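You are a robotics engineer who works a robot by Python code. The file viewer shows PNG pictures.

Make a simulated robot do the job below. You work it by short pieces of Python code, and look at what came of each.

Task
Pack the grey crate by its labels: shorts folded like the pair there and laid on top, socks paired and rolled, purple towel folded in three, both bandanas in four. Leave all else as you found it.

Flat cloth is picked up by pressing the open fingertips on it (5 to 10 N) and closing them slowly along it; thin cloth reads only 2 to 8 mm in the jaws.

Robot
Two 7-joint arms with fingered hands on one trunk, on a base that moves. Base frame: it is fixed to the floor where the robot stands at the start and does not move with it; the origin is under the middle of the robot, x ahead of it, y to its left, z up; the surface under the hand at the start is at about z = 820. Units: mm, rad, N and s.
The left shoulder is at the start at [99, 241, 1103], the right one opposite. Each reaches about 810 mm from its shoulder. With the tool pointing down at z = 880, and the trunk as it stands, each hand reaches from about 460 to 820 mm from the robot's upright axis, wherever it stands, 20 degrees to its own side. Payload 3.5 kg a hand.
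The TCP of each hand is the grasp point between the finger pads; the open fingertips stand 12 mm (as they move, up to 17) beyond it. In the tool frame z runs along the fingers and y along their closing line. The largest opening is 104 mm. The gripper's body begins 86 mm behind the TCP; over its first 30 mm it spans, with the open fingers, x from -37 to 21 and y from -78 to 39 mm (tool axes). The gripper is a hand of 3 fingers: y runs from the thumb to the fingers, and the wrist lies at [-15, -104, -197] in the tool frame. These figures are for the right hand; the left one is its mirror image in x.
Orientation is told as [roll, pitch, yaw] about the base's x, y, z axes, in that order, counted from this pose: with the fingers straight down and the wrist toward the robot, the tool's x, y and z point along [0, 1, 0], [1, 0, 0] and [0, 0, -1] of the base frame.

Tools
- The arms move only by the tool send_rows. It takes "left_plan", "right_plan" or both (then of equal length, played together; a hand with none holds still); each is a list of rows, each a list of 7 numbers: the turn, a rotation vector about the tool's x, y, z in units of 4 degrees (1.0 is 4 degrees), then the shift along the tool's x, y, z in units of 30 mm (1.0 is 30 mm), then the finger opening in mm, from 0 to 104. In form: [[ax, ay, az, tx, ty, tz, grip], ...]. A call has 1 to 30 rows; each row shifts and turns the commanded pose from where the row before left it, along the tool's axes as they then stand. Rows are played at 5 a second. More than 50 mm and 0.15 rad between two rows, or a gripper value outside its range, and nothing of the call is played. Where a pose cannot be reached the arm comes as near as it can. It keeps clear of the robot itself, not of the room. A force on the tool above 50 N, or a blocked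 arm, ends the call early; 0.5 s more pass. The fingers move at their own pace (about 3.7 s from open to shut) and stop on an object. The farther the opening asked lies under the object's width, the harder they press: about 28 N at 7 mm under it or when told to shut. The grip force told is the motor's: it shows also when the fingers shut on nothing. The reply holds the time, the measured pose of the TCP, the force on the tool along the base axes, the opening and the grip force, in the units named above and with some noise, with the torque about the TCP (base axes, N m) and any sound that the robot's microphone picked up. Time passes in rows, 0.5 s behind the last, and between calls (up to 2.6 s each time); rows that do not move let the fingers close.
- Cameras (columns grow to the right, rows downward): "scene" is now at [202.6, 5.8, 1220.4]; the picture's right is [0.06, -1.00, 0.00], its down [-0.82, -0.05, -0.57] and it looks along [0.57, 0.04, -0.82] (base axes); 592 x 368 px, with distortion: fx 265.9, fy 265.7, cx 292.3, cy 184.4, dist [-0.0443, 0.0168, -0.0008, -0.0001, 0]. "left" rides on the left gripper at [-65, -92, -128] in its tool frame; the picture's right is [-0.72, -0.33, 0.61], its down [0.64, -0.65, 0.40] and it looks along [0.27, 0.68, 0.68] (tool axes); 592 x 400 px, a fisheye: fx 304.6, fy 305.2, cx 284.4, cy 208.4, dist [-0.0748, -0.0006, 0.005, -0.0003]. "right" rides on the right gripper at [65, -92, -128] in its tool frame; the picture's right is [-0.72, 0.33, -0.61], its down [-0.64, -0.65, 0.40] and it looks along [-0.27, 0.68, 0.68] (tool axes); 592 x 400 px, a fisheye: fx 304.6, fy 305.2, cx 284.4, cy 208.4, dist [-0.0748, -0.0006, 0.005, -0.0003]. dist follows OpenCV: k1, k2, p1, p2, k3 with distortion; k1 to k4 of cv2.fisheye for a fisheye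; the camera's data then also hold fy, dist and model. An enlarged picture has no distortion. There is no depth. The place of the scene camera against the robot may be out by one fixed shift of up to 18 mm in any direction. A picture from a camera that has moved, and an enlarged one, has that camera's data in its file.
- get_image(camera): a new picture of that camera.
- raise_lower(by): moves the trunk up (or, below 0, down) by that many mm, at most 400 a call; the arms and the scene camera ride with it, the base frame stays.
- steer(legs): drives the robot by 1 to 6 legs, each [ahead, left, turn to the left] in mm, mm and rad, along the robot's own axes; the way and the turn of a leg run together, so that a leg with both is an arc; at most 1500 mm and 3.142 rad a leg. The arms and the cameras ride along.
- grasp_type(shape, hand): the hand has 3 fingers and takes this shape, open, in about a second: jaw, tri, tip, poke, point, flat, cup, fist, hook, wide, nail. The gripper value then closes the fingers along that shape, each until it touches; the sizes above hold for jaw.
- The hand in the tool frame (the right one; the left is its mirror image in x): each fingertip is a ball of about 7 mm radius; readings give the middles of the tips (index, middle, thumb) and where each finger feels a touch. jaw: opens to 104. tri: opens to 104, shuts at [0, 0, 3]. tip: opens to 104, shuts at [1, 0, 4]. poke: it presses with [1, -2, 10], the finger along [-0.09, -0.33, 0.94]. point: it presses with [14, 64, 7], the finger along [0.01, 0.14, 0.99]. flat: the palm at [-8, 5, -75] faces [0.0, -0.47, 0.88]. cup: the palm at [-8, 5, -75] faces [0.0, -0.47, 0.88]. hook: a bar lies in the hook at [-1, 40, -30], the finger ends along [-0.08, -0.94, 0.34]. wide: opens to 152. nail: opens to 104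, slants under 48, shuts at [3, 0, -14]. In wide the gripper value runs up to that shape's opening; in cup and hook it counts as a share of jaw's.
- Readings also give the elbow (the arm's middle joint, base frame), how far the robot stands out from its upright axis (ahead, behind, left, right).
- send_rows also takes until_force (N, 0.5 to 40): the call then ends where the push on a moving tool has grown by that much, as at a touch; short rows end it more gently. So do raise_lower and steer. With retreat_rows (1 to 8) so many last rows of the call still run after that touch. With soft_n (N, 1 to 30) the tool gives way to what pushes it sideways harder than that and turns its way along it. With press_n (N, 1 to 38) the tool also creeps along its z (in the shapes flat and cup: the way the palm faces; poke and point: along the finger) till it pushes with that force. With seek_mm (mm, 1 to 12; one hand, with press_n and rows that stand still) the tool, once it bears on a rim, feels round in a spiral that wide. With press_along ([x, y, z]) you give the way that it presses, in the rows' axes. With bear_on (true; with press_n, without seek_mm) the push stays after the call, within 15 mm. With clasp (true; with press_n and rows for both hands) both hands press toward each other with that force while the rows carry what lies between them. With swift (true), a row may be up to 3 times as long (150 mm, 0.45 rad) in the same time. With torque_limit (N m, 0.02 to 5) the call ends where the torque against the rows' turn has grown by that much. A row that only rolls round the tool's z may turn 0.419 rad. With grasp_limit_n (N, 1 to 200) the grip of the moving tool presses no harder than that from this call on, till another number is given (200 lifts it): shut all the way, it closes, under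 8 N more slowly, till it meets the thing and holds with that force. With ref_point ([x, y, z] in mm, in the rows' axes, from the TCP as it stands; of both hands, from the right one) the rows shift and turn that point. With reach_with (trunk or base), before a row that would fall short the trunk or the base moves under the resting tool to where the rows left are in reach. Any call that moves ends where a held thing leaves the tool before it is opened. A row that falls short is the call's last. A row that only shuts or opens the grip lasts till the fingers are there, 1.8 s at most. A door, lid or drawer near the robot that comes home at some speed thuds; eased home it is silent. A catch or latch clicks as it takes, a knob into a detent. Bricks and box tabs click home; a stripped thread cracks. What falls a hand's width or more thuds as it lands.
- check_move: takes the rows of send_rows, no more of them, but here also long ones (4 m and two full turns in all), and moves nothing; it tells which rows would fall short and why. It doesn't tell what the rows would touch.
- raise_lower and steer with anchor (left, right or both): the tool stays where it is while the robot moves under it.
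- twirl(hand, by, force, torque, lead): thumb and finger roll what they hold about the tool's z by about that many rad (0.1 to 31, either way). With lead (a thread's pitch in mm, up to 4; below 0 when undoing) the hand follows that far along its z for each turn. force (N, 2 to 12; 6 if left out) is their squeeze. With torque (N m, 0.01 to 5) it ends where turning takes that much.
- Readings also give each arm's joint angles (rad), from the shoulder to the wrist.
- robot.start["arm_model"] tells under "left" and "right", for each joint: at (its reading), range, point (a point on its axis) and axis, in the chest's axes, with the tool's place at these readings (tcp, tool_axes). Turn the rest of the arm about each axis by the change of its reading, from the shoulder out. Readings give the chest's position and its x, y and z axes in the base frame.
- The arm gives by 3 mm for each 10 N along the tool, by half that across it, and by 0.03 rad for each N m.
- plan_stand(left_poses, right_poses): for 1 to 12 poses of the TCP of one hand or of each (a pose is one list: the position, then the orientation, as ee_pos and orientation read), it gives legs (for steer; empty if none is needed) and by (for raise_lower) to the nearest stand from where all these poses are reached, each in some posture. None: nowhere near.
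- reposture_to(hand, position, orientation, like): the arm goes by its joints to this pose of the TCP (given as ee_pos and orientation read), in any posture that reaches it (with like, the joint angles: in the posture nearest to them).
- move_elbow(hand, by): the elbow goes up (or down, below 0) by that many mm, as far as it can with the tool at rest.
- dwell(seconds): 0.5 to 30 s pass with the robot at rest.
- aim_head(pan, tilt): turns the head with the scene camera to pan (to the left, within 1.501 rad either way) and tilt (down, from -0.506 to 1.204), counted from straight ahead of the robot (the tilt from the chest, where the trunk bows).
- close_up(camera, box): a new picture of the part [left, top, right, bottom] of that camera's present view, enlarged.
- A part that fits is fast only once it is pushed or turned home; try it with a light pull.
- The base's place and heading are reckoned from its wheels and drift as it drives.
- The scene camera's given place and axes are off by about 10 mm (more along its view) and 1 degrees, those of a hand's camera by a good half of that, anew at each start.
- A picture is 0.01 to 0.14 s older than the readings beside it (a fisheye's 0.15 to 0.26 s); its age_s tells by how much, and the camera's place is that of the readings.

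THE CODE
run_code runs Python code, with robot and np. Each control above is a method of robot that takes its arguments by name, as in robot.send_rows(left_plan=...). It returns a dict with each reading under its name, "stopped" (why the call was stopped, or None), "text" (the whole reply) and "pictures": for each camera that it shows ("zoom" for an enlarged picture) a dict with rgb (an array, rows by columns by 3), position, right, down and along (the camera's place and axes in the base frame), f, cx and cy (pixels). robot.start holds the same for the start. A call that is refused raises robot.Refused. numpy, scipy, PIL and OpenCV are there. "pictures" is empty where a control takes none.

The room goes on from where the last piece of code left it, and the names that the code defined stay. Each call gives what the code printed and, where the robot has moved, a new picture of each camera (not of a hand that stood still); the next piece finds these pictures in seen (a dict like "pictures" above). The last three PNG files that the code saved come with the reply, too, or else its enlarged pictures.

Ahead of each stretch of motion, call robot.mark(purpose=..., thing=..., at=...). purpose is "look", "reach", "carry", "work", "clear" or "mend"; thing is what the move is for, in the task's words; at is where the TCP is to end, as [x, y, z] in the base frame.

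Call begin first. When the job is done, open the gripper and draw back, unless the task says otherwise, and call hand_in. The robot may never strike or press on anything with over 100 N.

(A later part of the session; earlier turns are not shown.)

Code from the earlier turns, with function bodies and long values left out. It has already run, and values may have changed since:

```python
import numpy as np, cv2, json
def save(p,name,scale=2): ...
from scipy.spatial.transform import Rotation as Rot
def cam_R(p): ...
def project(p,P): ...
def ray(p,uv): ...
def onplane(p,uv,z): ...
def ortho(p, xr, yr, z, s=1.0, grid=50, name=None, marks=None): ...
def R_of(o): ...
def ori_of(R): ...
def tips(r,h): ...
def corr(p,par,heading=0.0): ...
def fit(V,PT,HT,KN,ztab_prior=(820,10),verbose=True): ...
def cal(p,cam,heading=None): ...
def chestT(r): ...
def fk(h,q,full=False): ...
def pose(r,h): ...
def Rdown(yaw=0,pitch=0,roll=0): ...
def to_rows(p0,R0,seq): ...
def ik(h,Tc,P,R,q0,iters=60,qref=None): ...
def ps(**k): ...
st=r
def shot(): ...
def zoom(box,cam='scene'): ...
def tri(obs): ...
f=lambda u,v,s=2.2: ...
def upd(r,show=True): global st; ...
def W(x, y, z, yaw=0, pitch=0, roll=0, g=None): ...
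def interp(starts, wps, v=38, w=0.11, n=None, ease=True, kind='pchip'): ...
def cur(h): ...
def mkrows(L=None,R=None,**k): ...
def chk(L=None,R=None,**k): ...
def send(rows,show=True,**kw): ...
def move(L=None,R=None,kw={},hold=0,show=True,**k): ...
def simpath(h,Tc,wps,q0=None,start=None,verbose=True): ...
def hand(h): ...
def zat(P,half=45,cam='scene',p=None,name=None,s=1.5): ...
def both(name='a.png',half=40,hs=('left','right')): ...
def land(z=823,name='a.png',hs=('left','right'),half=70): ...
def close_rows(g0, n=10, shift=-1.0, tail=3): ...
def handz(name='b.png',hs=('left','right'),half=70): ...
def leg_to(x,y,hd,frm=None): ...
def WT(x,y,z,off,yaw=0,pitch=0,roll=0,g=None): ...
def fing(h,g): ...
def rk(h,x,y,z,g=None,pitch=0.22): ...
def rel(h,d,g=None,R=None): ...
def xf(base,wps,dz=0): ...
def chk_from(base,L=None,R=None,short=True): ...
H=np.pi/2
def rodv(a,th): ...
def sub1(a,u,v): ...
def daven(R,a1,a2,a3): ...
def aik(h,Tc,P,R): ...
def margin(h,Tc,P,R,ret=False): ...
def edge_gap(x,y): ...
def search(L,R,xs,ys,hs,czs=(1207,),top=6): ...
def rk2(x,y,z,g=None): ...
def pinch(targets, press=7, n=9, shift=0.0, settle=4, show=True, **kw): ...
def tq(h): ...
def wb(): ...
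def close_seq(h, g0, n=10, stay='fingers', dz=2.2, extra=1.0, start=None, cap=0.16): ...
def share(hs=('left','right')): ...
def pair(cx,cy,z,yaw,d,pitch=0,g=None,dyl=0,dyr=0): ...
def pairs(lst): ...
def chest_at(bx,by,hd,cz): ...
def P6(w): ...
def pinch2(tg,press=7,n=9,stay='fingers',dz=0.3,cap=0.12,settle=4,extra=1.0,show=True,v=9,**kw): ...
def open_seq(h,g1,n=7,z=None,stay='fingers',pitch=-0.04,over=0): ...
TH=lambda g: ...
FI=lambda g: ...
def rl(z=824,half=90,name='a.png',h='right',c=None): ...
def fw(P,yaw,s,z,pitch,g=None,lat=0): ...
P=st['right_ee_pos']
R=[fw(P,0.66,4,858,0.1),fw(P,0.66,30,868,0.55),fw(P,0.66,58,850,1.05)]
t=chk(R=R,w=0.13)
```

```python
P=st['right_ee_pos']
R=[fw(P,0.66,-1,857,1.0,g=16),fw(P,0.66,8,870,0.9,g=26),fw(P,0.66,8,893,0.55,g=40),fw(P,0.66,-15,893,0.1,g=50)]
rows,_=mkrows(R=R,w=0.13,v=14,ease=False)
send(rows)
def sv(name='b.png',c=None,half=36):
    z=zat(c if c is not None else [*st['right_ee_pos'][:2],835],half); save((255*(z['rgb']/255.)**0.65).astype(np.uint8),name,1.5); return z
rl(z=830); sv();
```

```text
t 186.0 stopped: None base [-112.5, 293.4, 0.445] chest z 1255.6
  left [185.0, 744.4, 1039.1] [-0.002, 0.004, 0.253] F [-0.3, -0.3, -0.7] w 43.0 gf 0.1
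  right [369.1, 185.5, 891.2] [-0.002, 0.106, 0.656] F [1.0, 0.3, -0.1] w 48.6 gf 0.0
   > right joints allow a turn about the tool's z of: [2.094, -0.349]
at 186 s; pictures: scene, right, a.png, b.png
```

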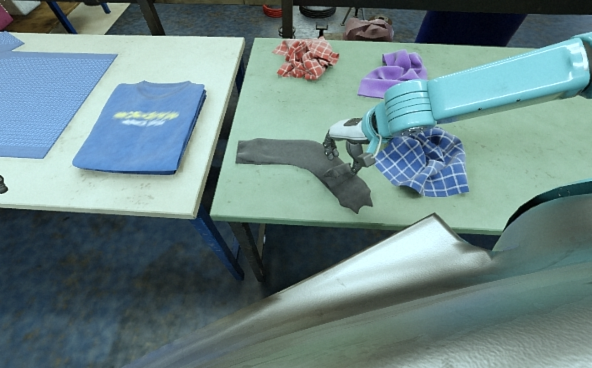

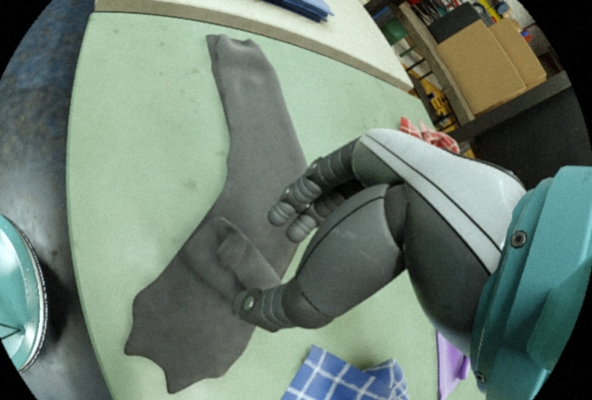

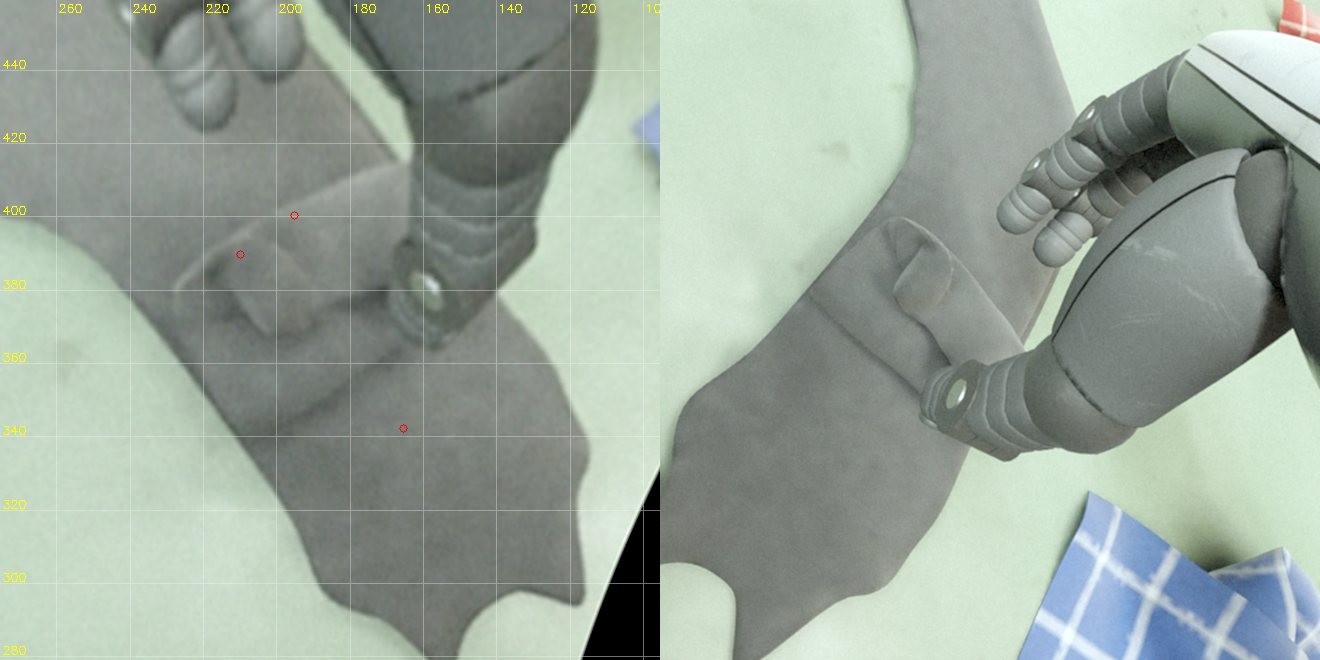

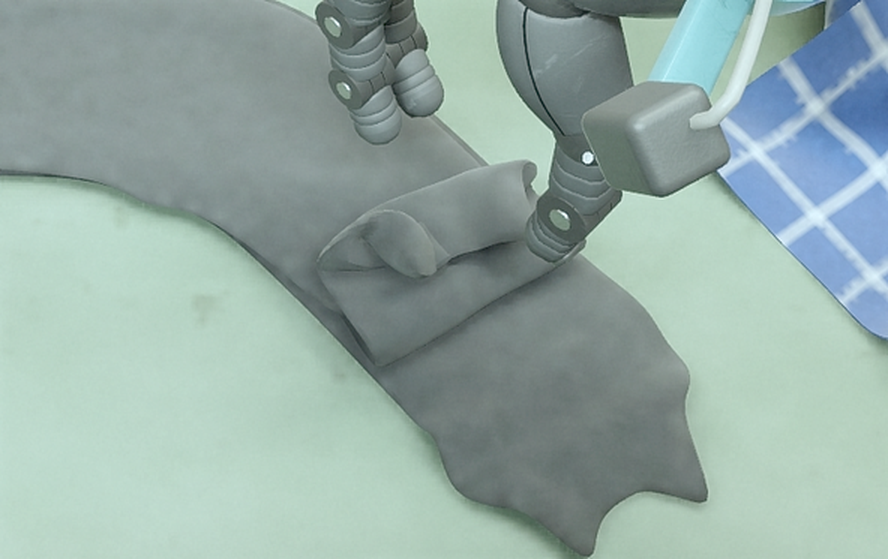

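```python
def so(c,half=110,z=823,name='b.png',marks=None):
    zz=zat([c[0],c[1],z],44); im=ortho(zz,(c[0]-half,c[0]+half),(c[1]-half,c[1]+half),z,400/half,grid=20,name=name,marks=marks)
    im=(255*(im/255.)**0.65).astype(np.uint8); save(im,name,1); return im
a=so((360,180)); b=ortho(hand('right'),(250,470),(70,290),823,400/110,grid=20,name='b.png'); b=(255*(b/255.)**0.65).astype(np.uint8)
save(np.hstack([a[:799,:799],b[:799,:799]]),'b.png',1)
```

```text
at 186 s; pictures: b.png
```

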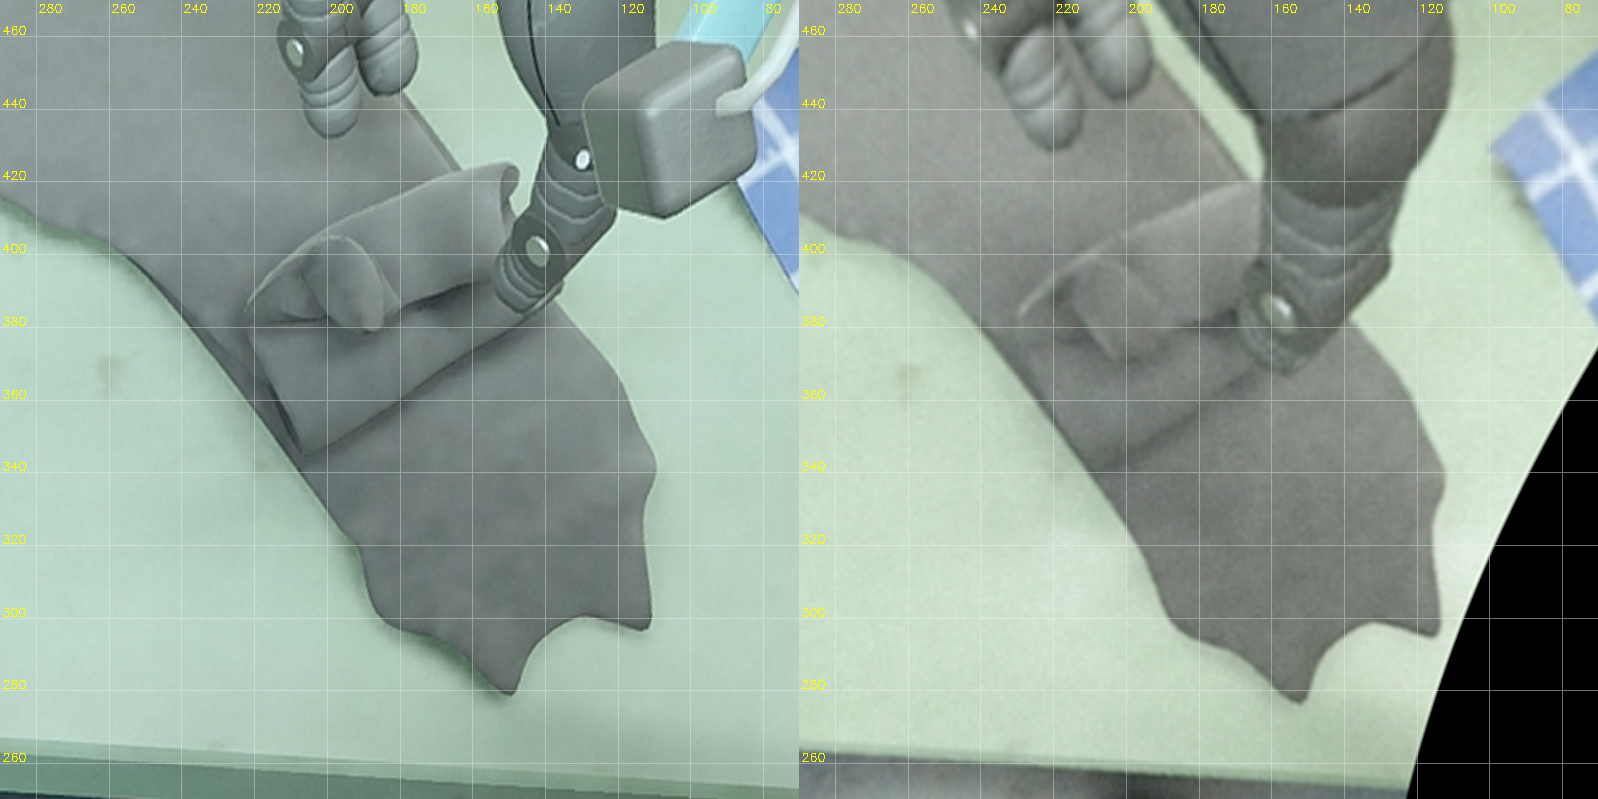

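```python
def AX(P,ax,s,z,yawoff=0,lean=0,g=None,lat=0,pitch=0):
    # pose at distance s along heading ax from P; hand yawed by yawoff from ax; leaned forward (about the roll's axis) by lean
    n=np.array([-np.sin(ax),np.cos(ax),0]); R=Rot.from_rotvec(n*lean).as_matrix()@R_of([0,pitch,ax+yawoff])
    return (np.array([P[0]+s*np.cos(ax)+lat*n[0],P[1]+s*np.sin(ax)+lat*n[1],z]),R,g)
N=(297,137); ax=0.57
for yo in(-H,H):
    R=[AX(N,ax,35,880,yo*0.6,0,40),AX(N,ax,14,858,yo,0,40,pitch=-0.03),AX(N,ax,14,833,yo,0,40,pitch=-0.03),AX(N,ax,40,872,yo,0.2),AX(N,ax,90,885,yo,0.5),AX(N,ax,122,858,yo,0.7)]
    chk(R=R); print([round(margin('right',chestT(st),w[0],w[1]),2) for w in R])
```

```text
24 rows: every row is in reach
[np.float64(0.12), np.float64(0.1), np.float64(0.12), np.float64(0.23), np.float64(0.23), np.float64(0.19)]
22 rows: right hand would fall short: row 22 (row 22: the arm is stretched; short by 9.0 mm and 0.035 rad; the last pose is in reach with the trunk moved by -100.0 mm; with reach_with the robot looks for a place from which the rows are in reach)
[np.float64(0.44), np.float64(0.67), np.float64(0.73), np.float64(0.79), np.float64(0.54), np.float64(-0.15)]
at 186 s; pictures: scene
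```

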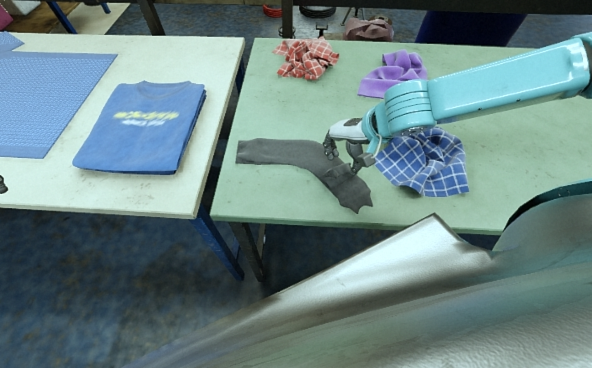

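```python
robot.mark(purpose="mend",thing="socks",at=[309,145,833])
R=[AX(N,ax,35,885,H*0.6,0,44),AX(N,ax,15,860,H,0,42,pitch=-0.03),AX(N,ax,15,848,H,0,42,pitch=-0.03)]
move(R=R,w=0.13,show=False)
pinch2({'right':AX(N,ax,15,837,H,0,42,pitch=-0.03)},n=9,settle=3,stay='mid',dz=0.3,cap=0.1); rl(); sv();
```

```text
t 192.7 stopped: None base [-112.5, 293.4, 0.445] chest z 1255.6
  left [184.4, 744.3, 1039.4] [-0.002, 0.004, 0.253] F [-0.1, 0.1, -0.4] w 43.0 gf 0.1
  right [309.8, 146.0, 831.4] [0.0, -0.079, 2.14] F [-0.9, 0.3, 6.7] w 9.1 gf 12.2
   > right joints allow a turn about the tool's z of: [0.698, -2.793]
at 193 s; pictures: scene, right, a.png, b.png
```

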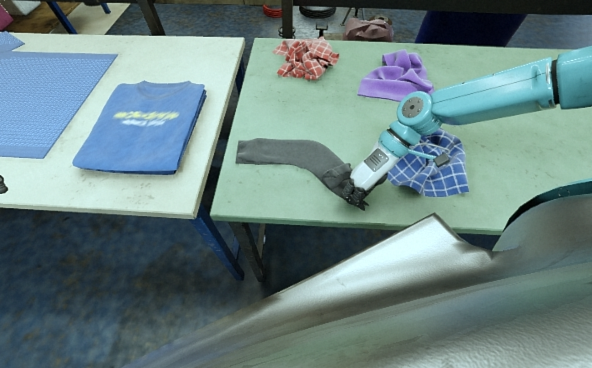

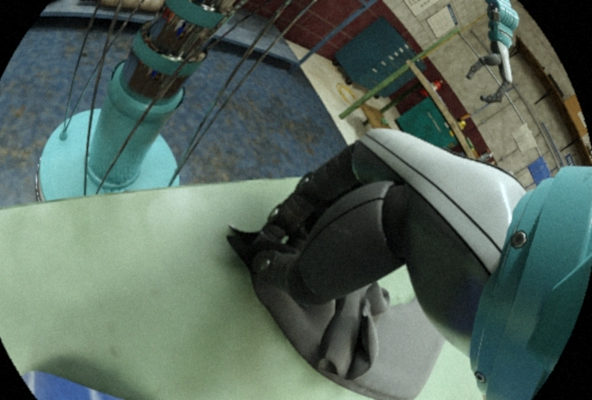

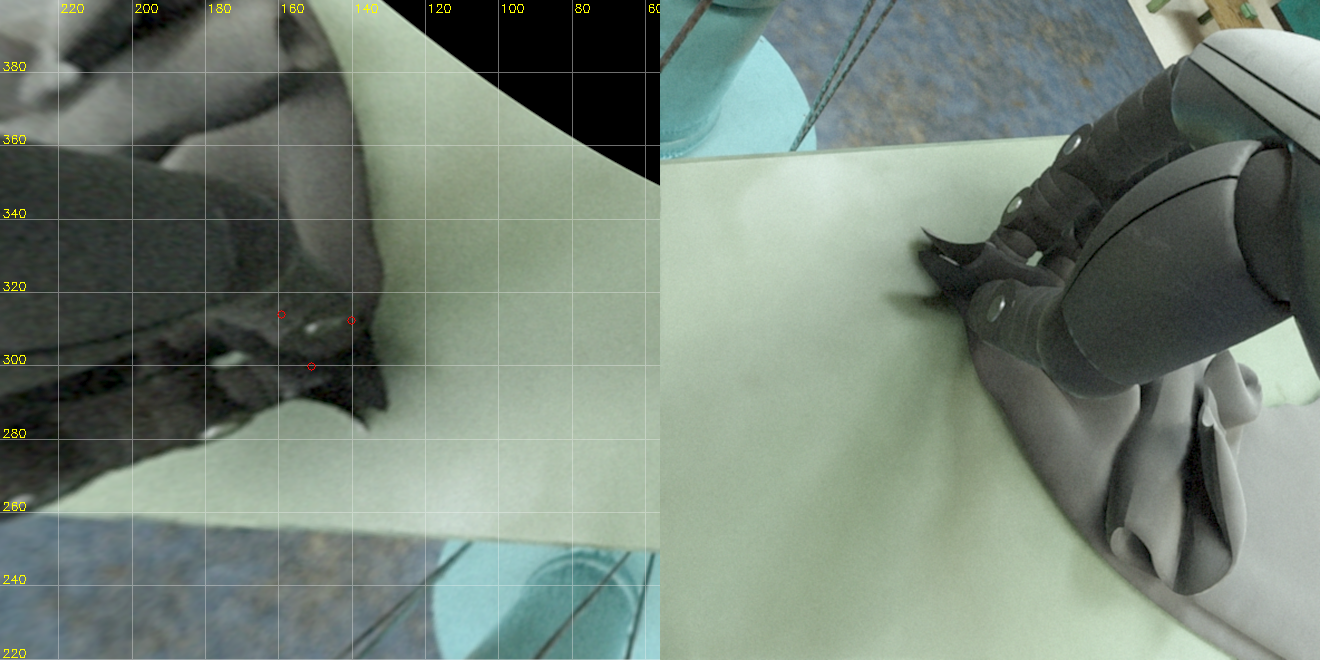

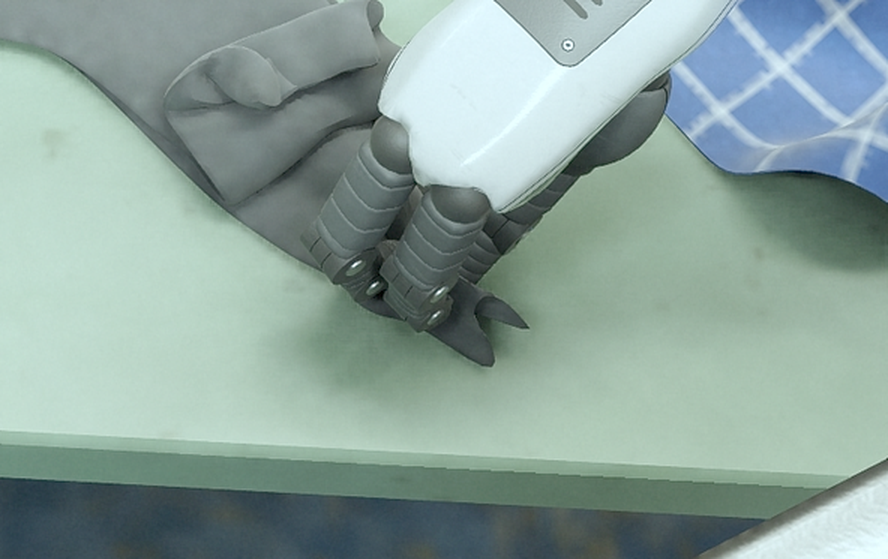

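```python
robot.mark(purpose="work",thing="socks",at=[392,198,862])
R=[AX(N,ax,30,862,H,0.12),AX(N,ax,70,880,H,0.35),AX(N,ax,115,863,H,0.58)]
t=chk(R=R,v=16)
move(R=R,v=16); rl(z=835); sv();
```

```text
9 rows: every row is in reach
t 195.0 stopped: None base [-112.5, 293.4, 0.445] chest z 1255.5
  left [184.8, 744.1, 1039.4] [-0.002, 0.004, 0.253] F [0.1, -0.2, -0.4] w 43.0 gf 0.1
  right [393.4, 199.4, 860.4] [0.581, -0.002, 2.14] F [2.1, 0.2, 0.5] w 8.8 gf 11.6
   > right joints allow a turn about the tool's z of: [3.84, -0.175]
at 195 s; pictures: scene, right, a.png, b.png
```

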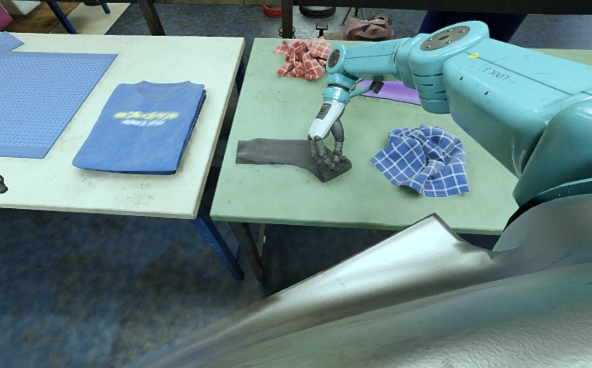

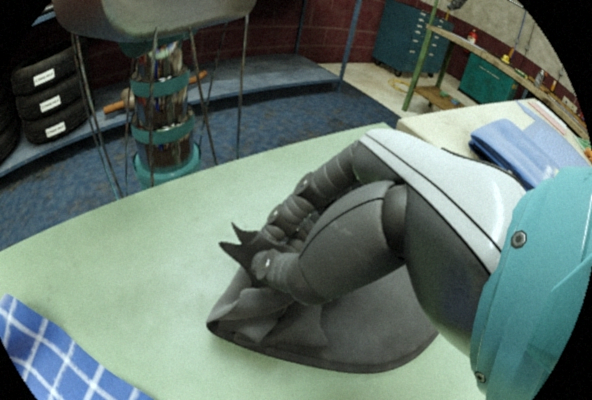

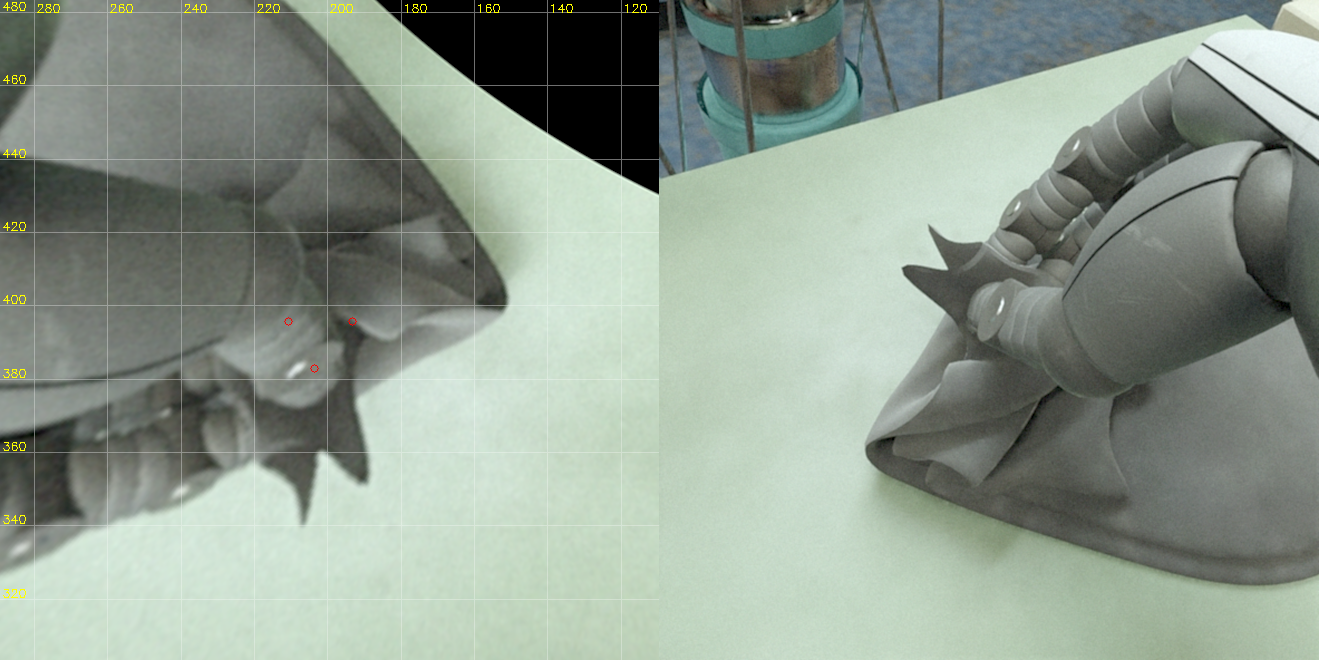

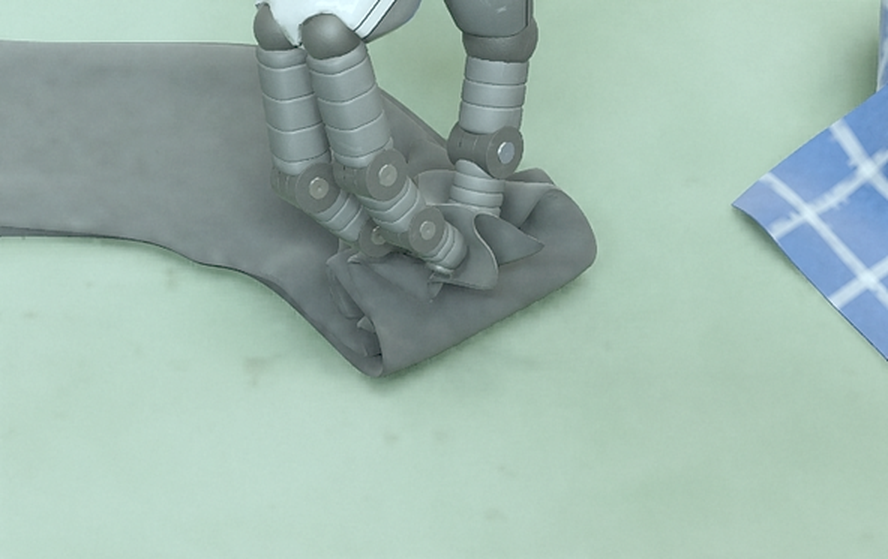

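```python
R=[AX(N,ax,132,852,H,0.5,0),AX(N,ax,134,850,H,0.5,30),AX(N,ax,140,862,H,0.4,52),AX(N,ax,130,900,H*0.6,0.15,60)]
t=chk(R=R,v=8)
move(R=R[:1],v=10,show=False)
send({'right_plan':[[0,0,0,0,0,0,g] for g in(12,18,24,32,40)]},show=False)
move(R=R[2:],v=14,w=0.13); rl(z=830); sv();
```

```text
12 rows: every row is in reach
t 200.5 stopped: None base [-112.5, 293.4, 0.445] chest z 1255.9
  left [184.7, 744.0, 1039.4] [-0.002, 0.004, 0.253] F [0.2, 0.0, -0.5] w 43.0 gf 0.1
  right [406.2, 206.7, 899.5] [0.126, 0.091, 1.515] F [1.2, 0.4, -0.1] w 59.1 gf 0.1
   > right joints allow a turn about the tool's z of: [0.175, -2.443]
at 200 s; pictures: scene, right, a.png, b.png
```

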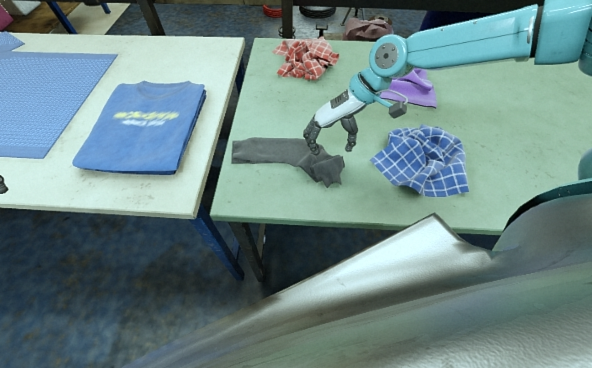

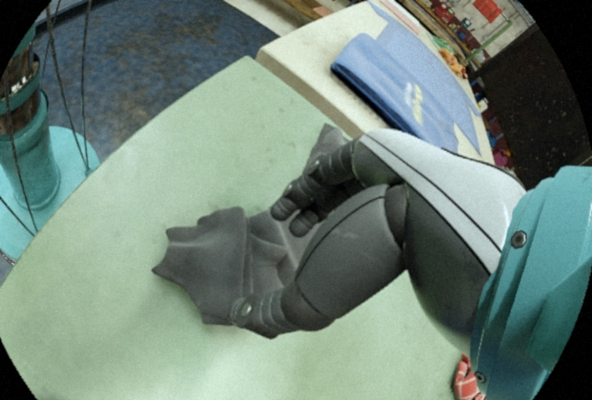

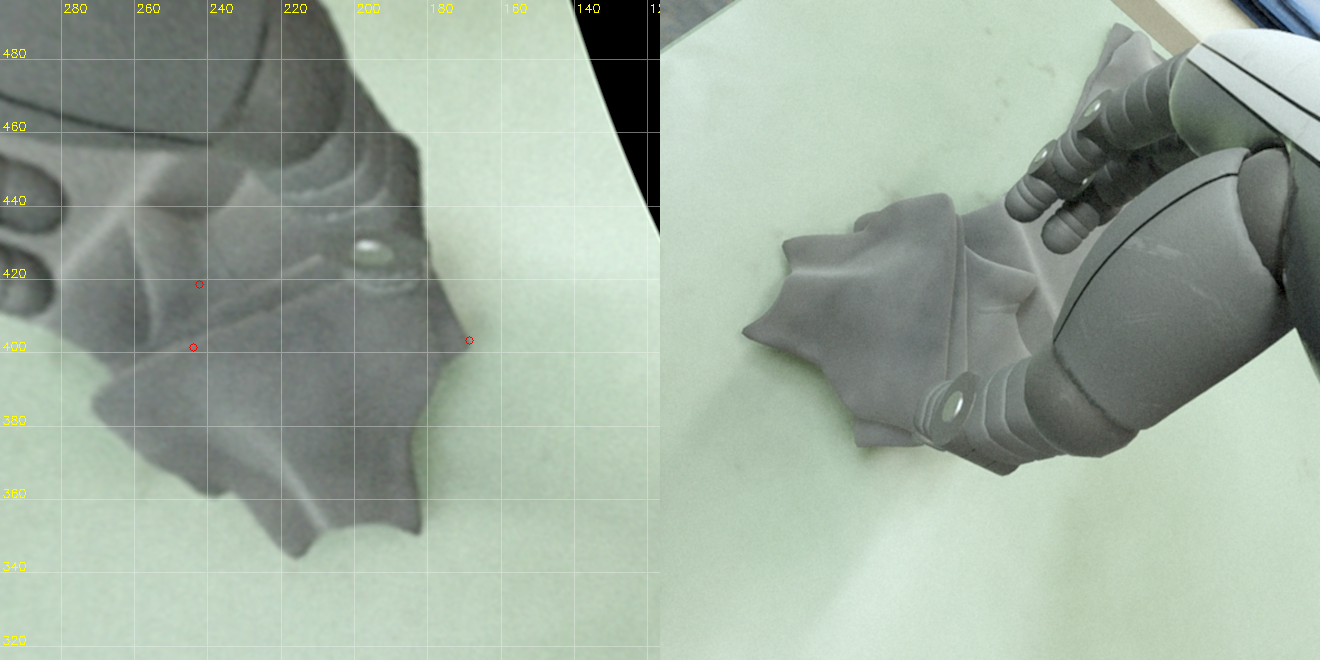

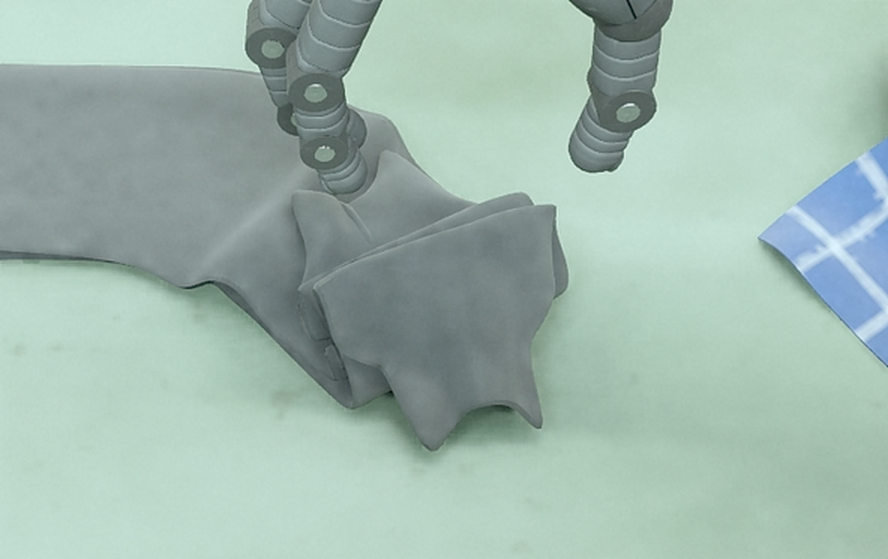

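```python
def stereo(c,z,half=80,name='b.png',h='right',marks=None):
    zz=zat([c[0],c[1],z],34); hp_=zat([c[0],c[1],z],150,cam=h); ims=[]
    for p in(zz,hp_):
        im=ortho(p,(c[0]-half,c[0]+half),(c[1]-half,c[1]+half),z,360/half,grid=20,name=name,marks=marks); ims.append((255*(im/255.)**0.65).astype(np.uint8)[:719,:719])
    save(np.hstack(ims),name,1); return zz,hp_
def tri_o(pa,a,pb,b,z): return tri([(pa,project(pa,[*a,z])[0]),(pb,project(pb,[*b,z])[0])])
pa,pb=stereo((400,215),840)
p=shot(); ortho(p,(230,620),(30,520),824,2,name='a.png');
```

```text
at 200 s; pictures: b.png, a.png
```

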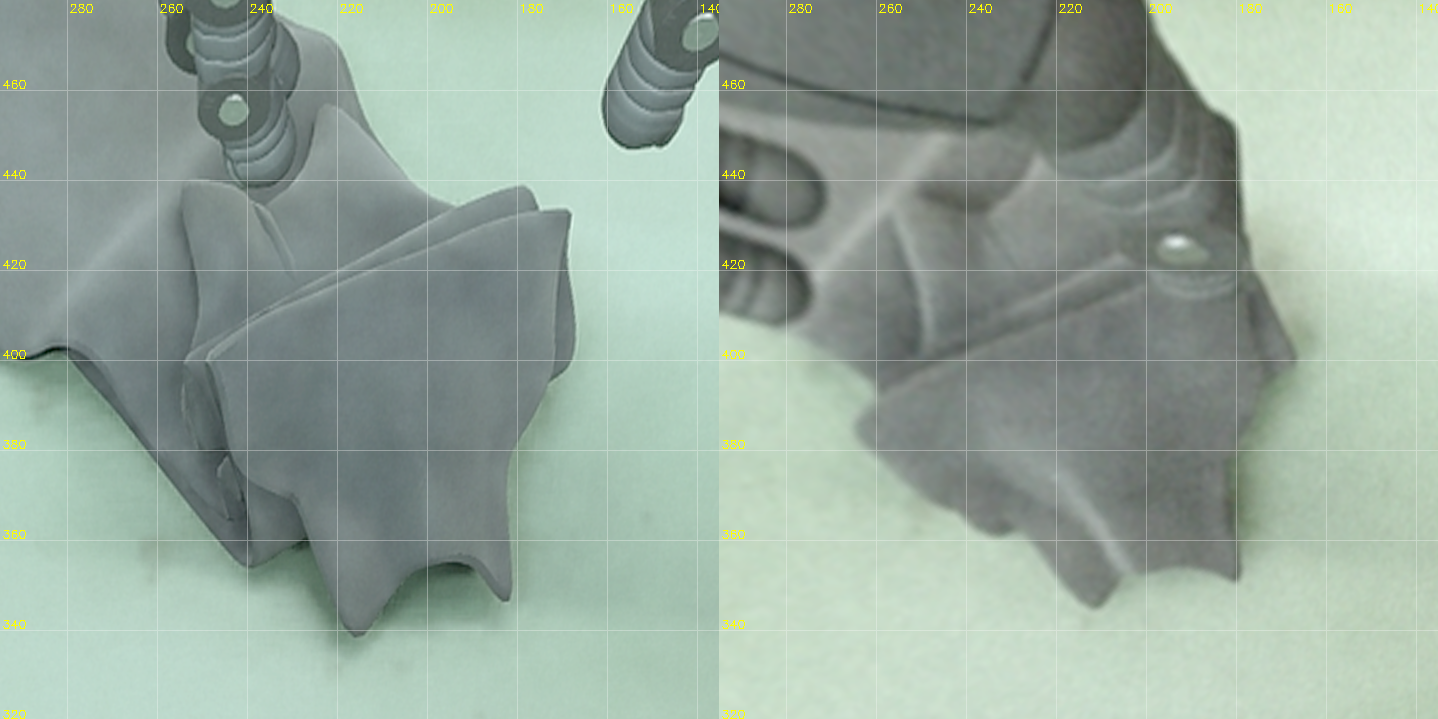

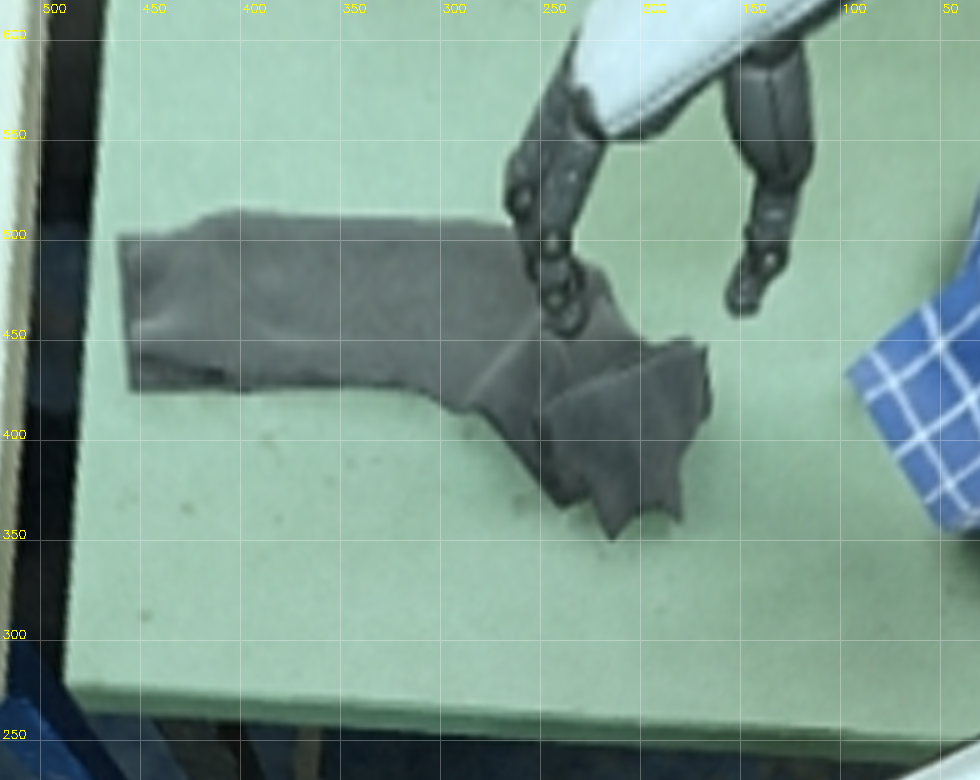

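```python
def TP(C,ax,s,z,pitch,g,tip='thumb',lat=0,gg=None):
    n=np.array([-np.sin(ax),np.cos(ax)])
    x,y=np.array(C[:2])+s*np.array([np.cos(ax),np.sin(ax)])+lat*n
    return WT(x,y,z,{'thumb':TH(g),'fing':FI(g)+[-2.5,0,0],'tcp':[0,0,3]}[tip],yaw=ax,pitch=pitch,g=g if gg is None else gg)
C=(394,212); ax=0.42
robot.mark(purpose="work",thing="socks",at=[490,262,855])
R=[TP(C,ax+0.3,-45,885,-0.15,70),TP(C,ax,-68,858,-0.4,70),TP(C,ax,-64,833,-0.42,70)]
R2=[TP(C,ax,-45,836,-0.42,70),TP(C,ax,-22,850,-0.4,70),TP(C,ax,2,857,-0.35,70),TP(C,ax,30,852,-0.3,70),TP(C,ax,62,842,-0.28,70),TP(C,ax,80,842,-0.28,70)]
t=chk(R=R+R2)
move(R=R,w=0.13,show=False)
move(R=R2[:4],v=10); rl(z=835); sv();
```

```text
17 rows: every row is in reach
t 206.0 stopped: None base [-112.5, 293.4, 0.445] chest z 1255.6
  left [184.9, 744.2, 1039.3] [-0.002, 0.004, 0.253] F [0.1, 0.4, -0.2] w 43.0 gf 0.1
  right [458.4, 240.4, 867.2] [0.007, -0.298, 0.414] F [-1.9, -1.5, -0.1] w 69.6 gf 0.1
   > right joints allow a turn about the tool's z of: [2.094, -5.585]
at 206 s; pictures: scene, right, a.png, b.png
```

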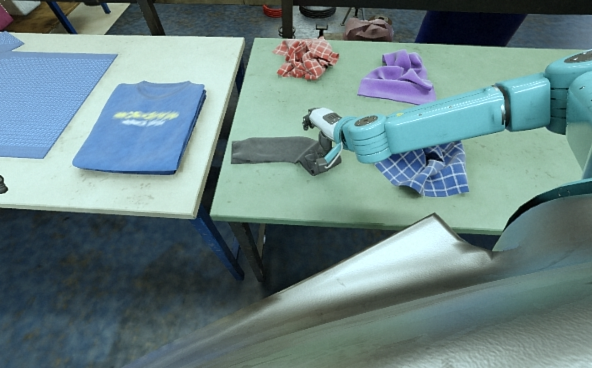

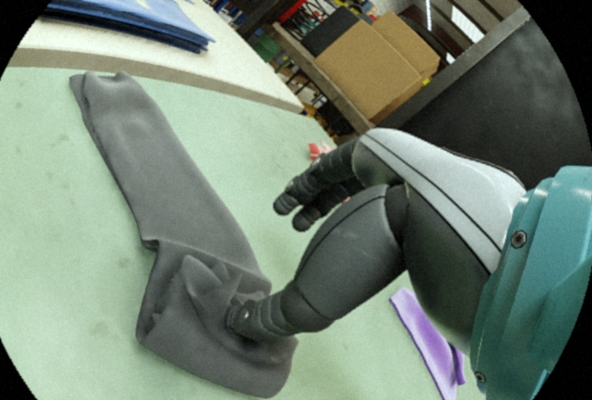

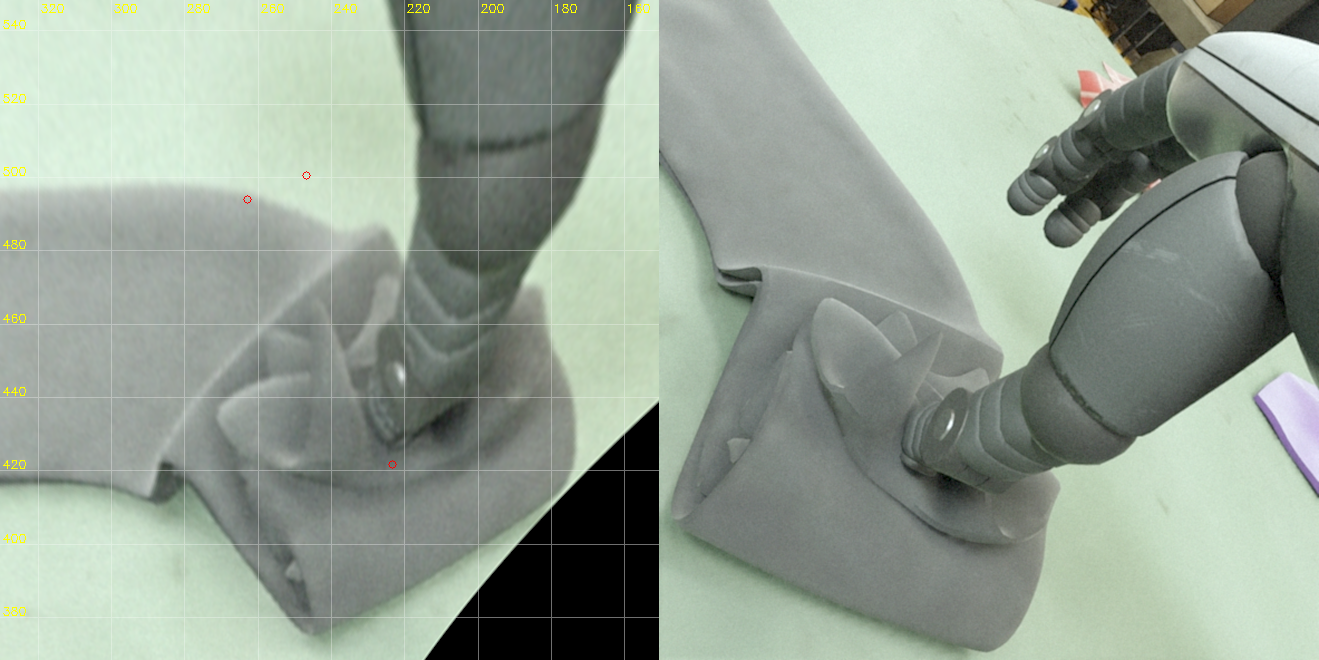

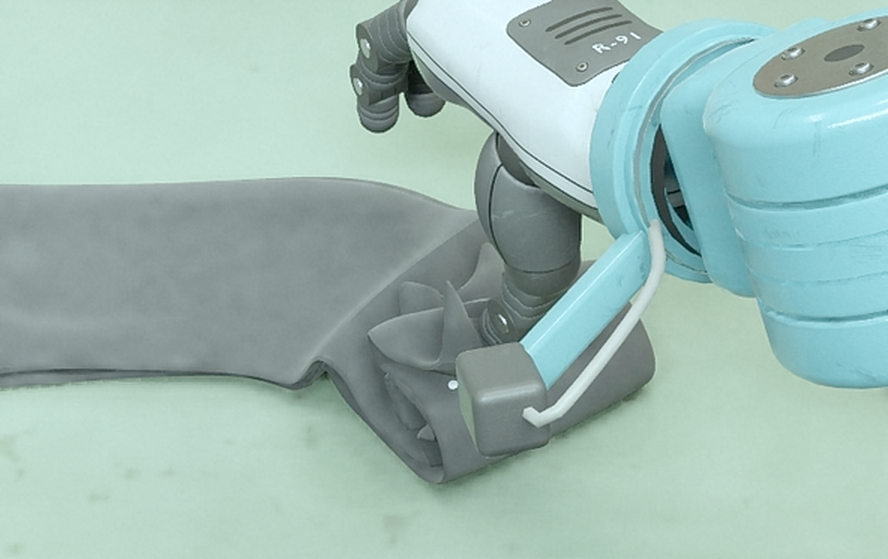

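```python
p=shot(); save(p,'c.png',2)
rl(824,110,'a.png'); sv('b.png',half=50)
```

```text
at 206 s; pictures: c.png, a.png, b.png
```

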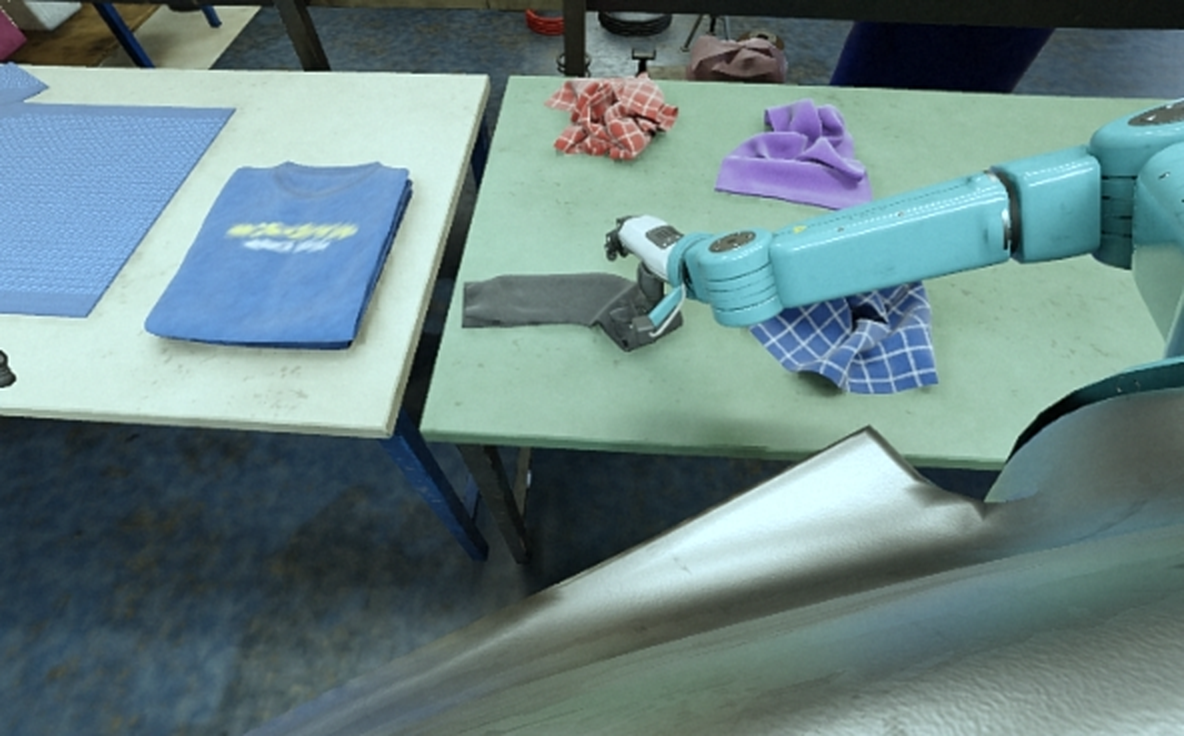

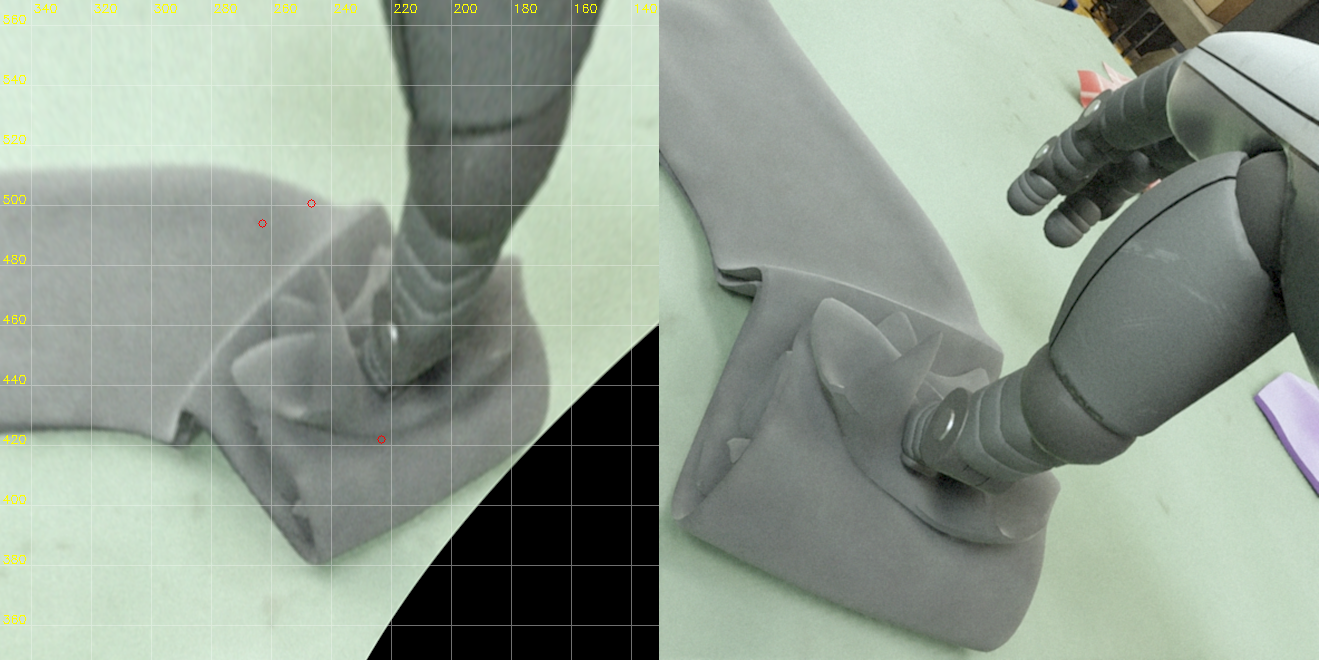

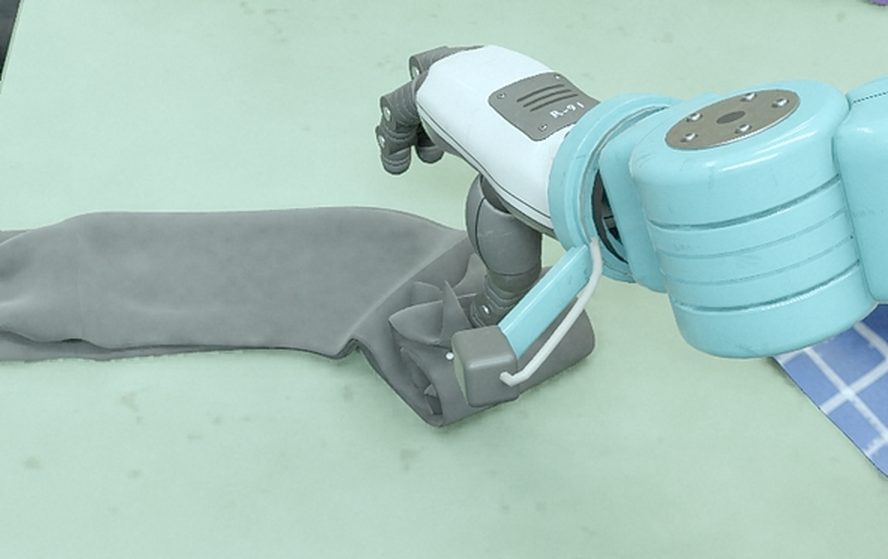

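```python
for w in R2: print(np.round(w[0],1),np.round(ori_of(w[1]),2),w[2])
a=[W(418,220,842,0.45,-0.45,g=60),W(430,235,850,0.7,0.3),W(445,255,857,1.0,1.1),W(455,270,890,1.0,0.9),W(445,255,875,1.0,-0.3),W(445,255,842,1.0,-0.65),W(455,275,850,1.25,0.3),W(465,295,857,1.53,1.1),W(465,310,890,1.53,0.9),W(465,295,842,1.53,-0.65)]
t=chk(R=a)
```

```text
[387.8 209.2 855.8] [-0.   -0.42  0.42] 70
[409.2 218.8 869. ] [ 0.   -0.4   0.42] 70
[431.9 228.9 874.1] [-0.   -0.35  0.42] 70
[458.2 240.7 867.1] [ 0.   -0.3   0.42] 70
[487.7 253.9 856.3] [-0.   -0.28  0.42] 70
[504.2 261.2 856.3] [-0.   -0.28  0.42] 70
66 rows: every row is in reach
at 206 s; pictures: scene
```

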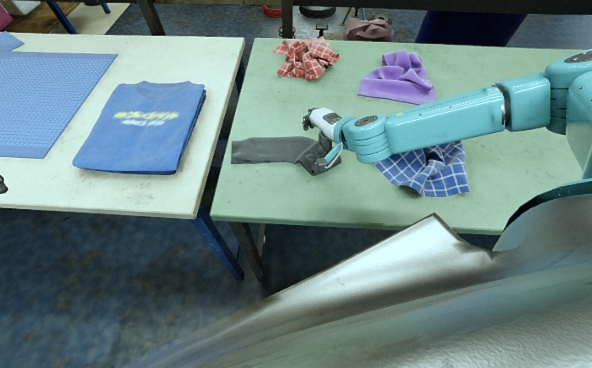

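```python
C=(394,212)
wp=[TP(C,0.45,48,847,-0.29,70),TP(C,0.5,66,839,-0.28,70)]
robot.mark(purpose='work',thing='socks',at=wp[-1][0].tolist())
r=move(R=wp,v=9,hold=1)
print(np.round(tips(st,'right')))
rl(824,110,'a.png',c=[440,240]); sv('b.png',c=[430,240,835],half=36)
```

```text
t 208.2 stopped: None base [-112.5, 293.4, 0.445] chest z 1256.3
  left [184.2, 744.1, 1039.4] [-0.002, 0.004, 0.253] F [0.0, -0.2, -0.2] w 43.0 gf 0.1
  right [487.3, 263.5, 856.4] [-0.003, -0.276, 0.501] F [-2.7, -1.8, 7.8] w 71.8 gf 0.2
   > right joints allow a turn about the tool's z of: [2.618, -5.585]
[[521. 289. 863.]
 [529. 273. 864.]
 [452. 243. 842.]]
at 208 s; pictures: scene, right, a.png, b.png
```

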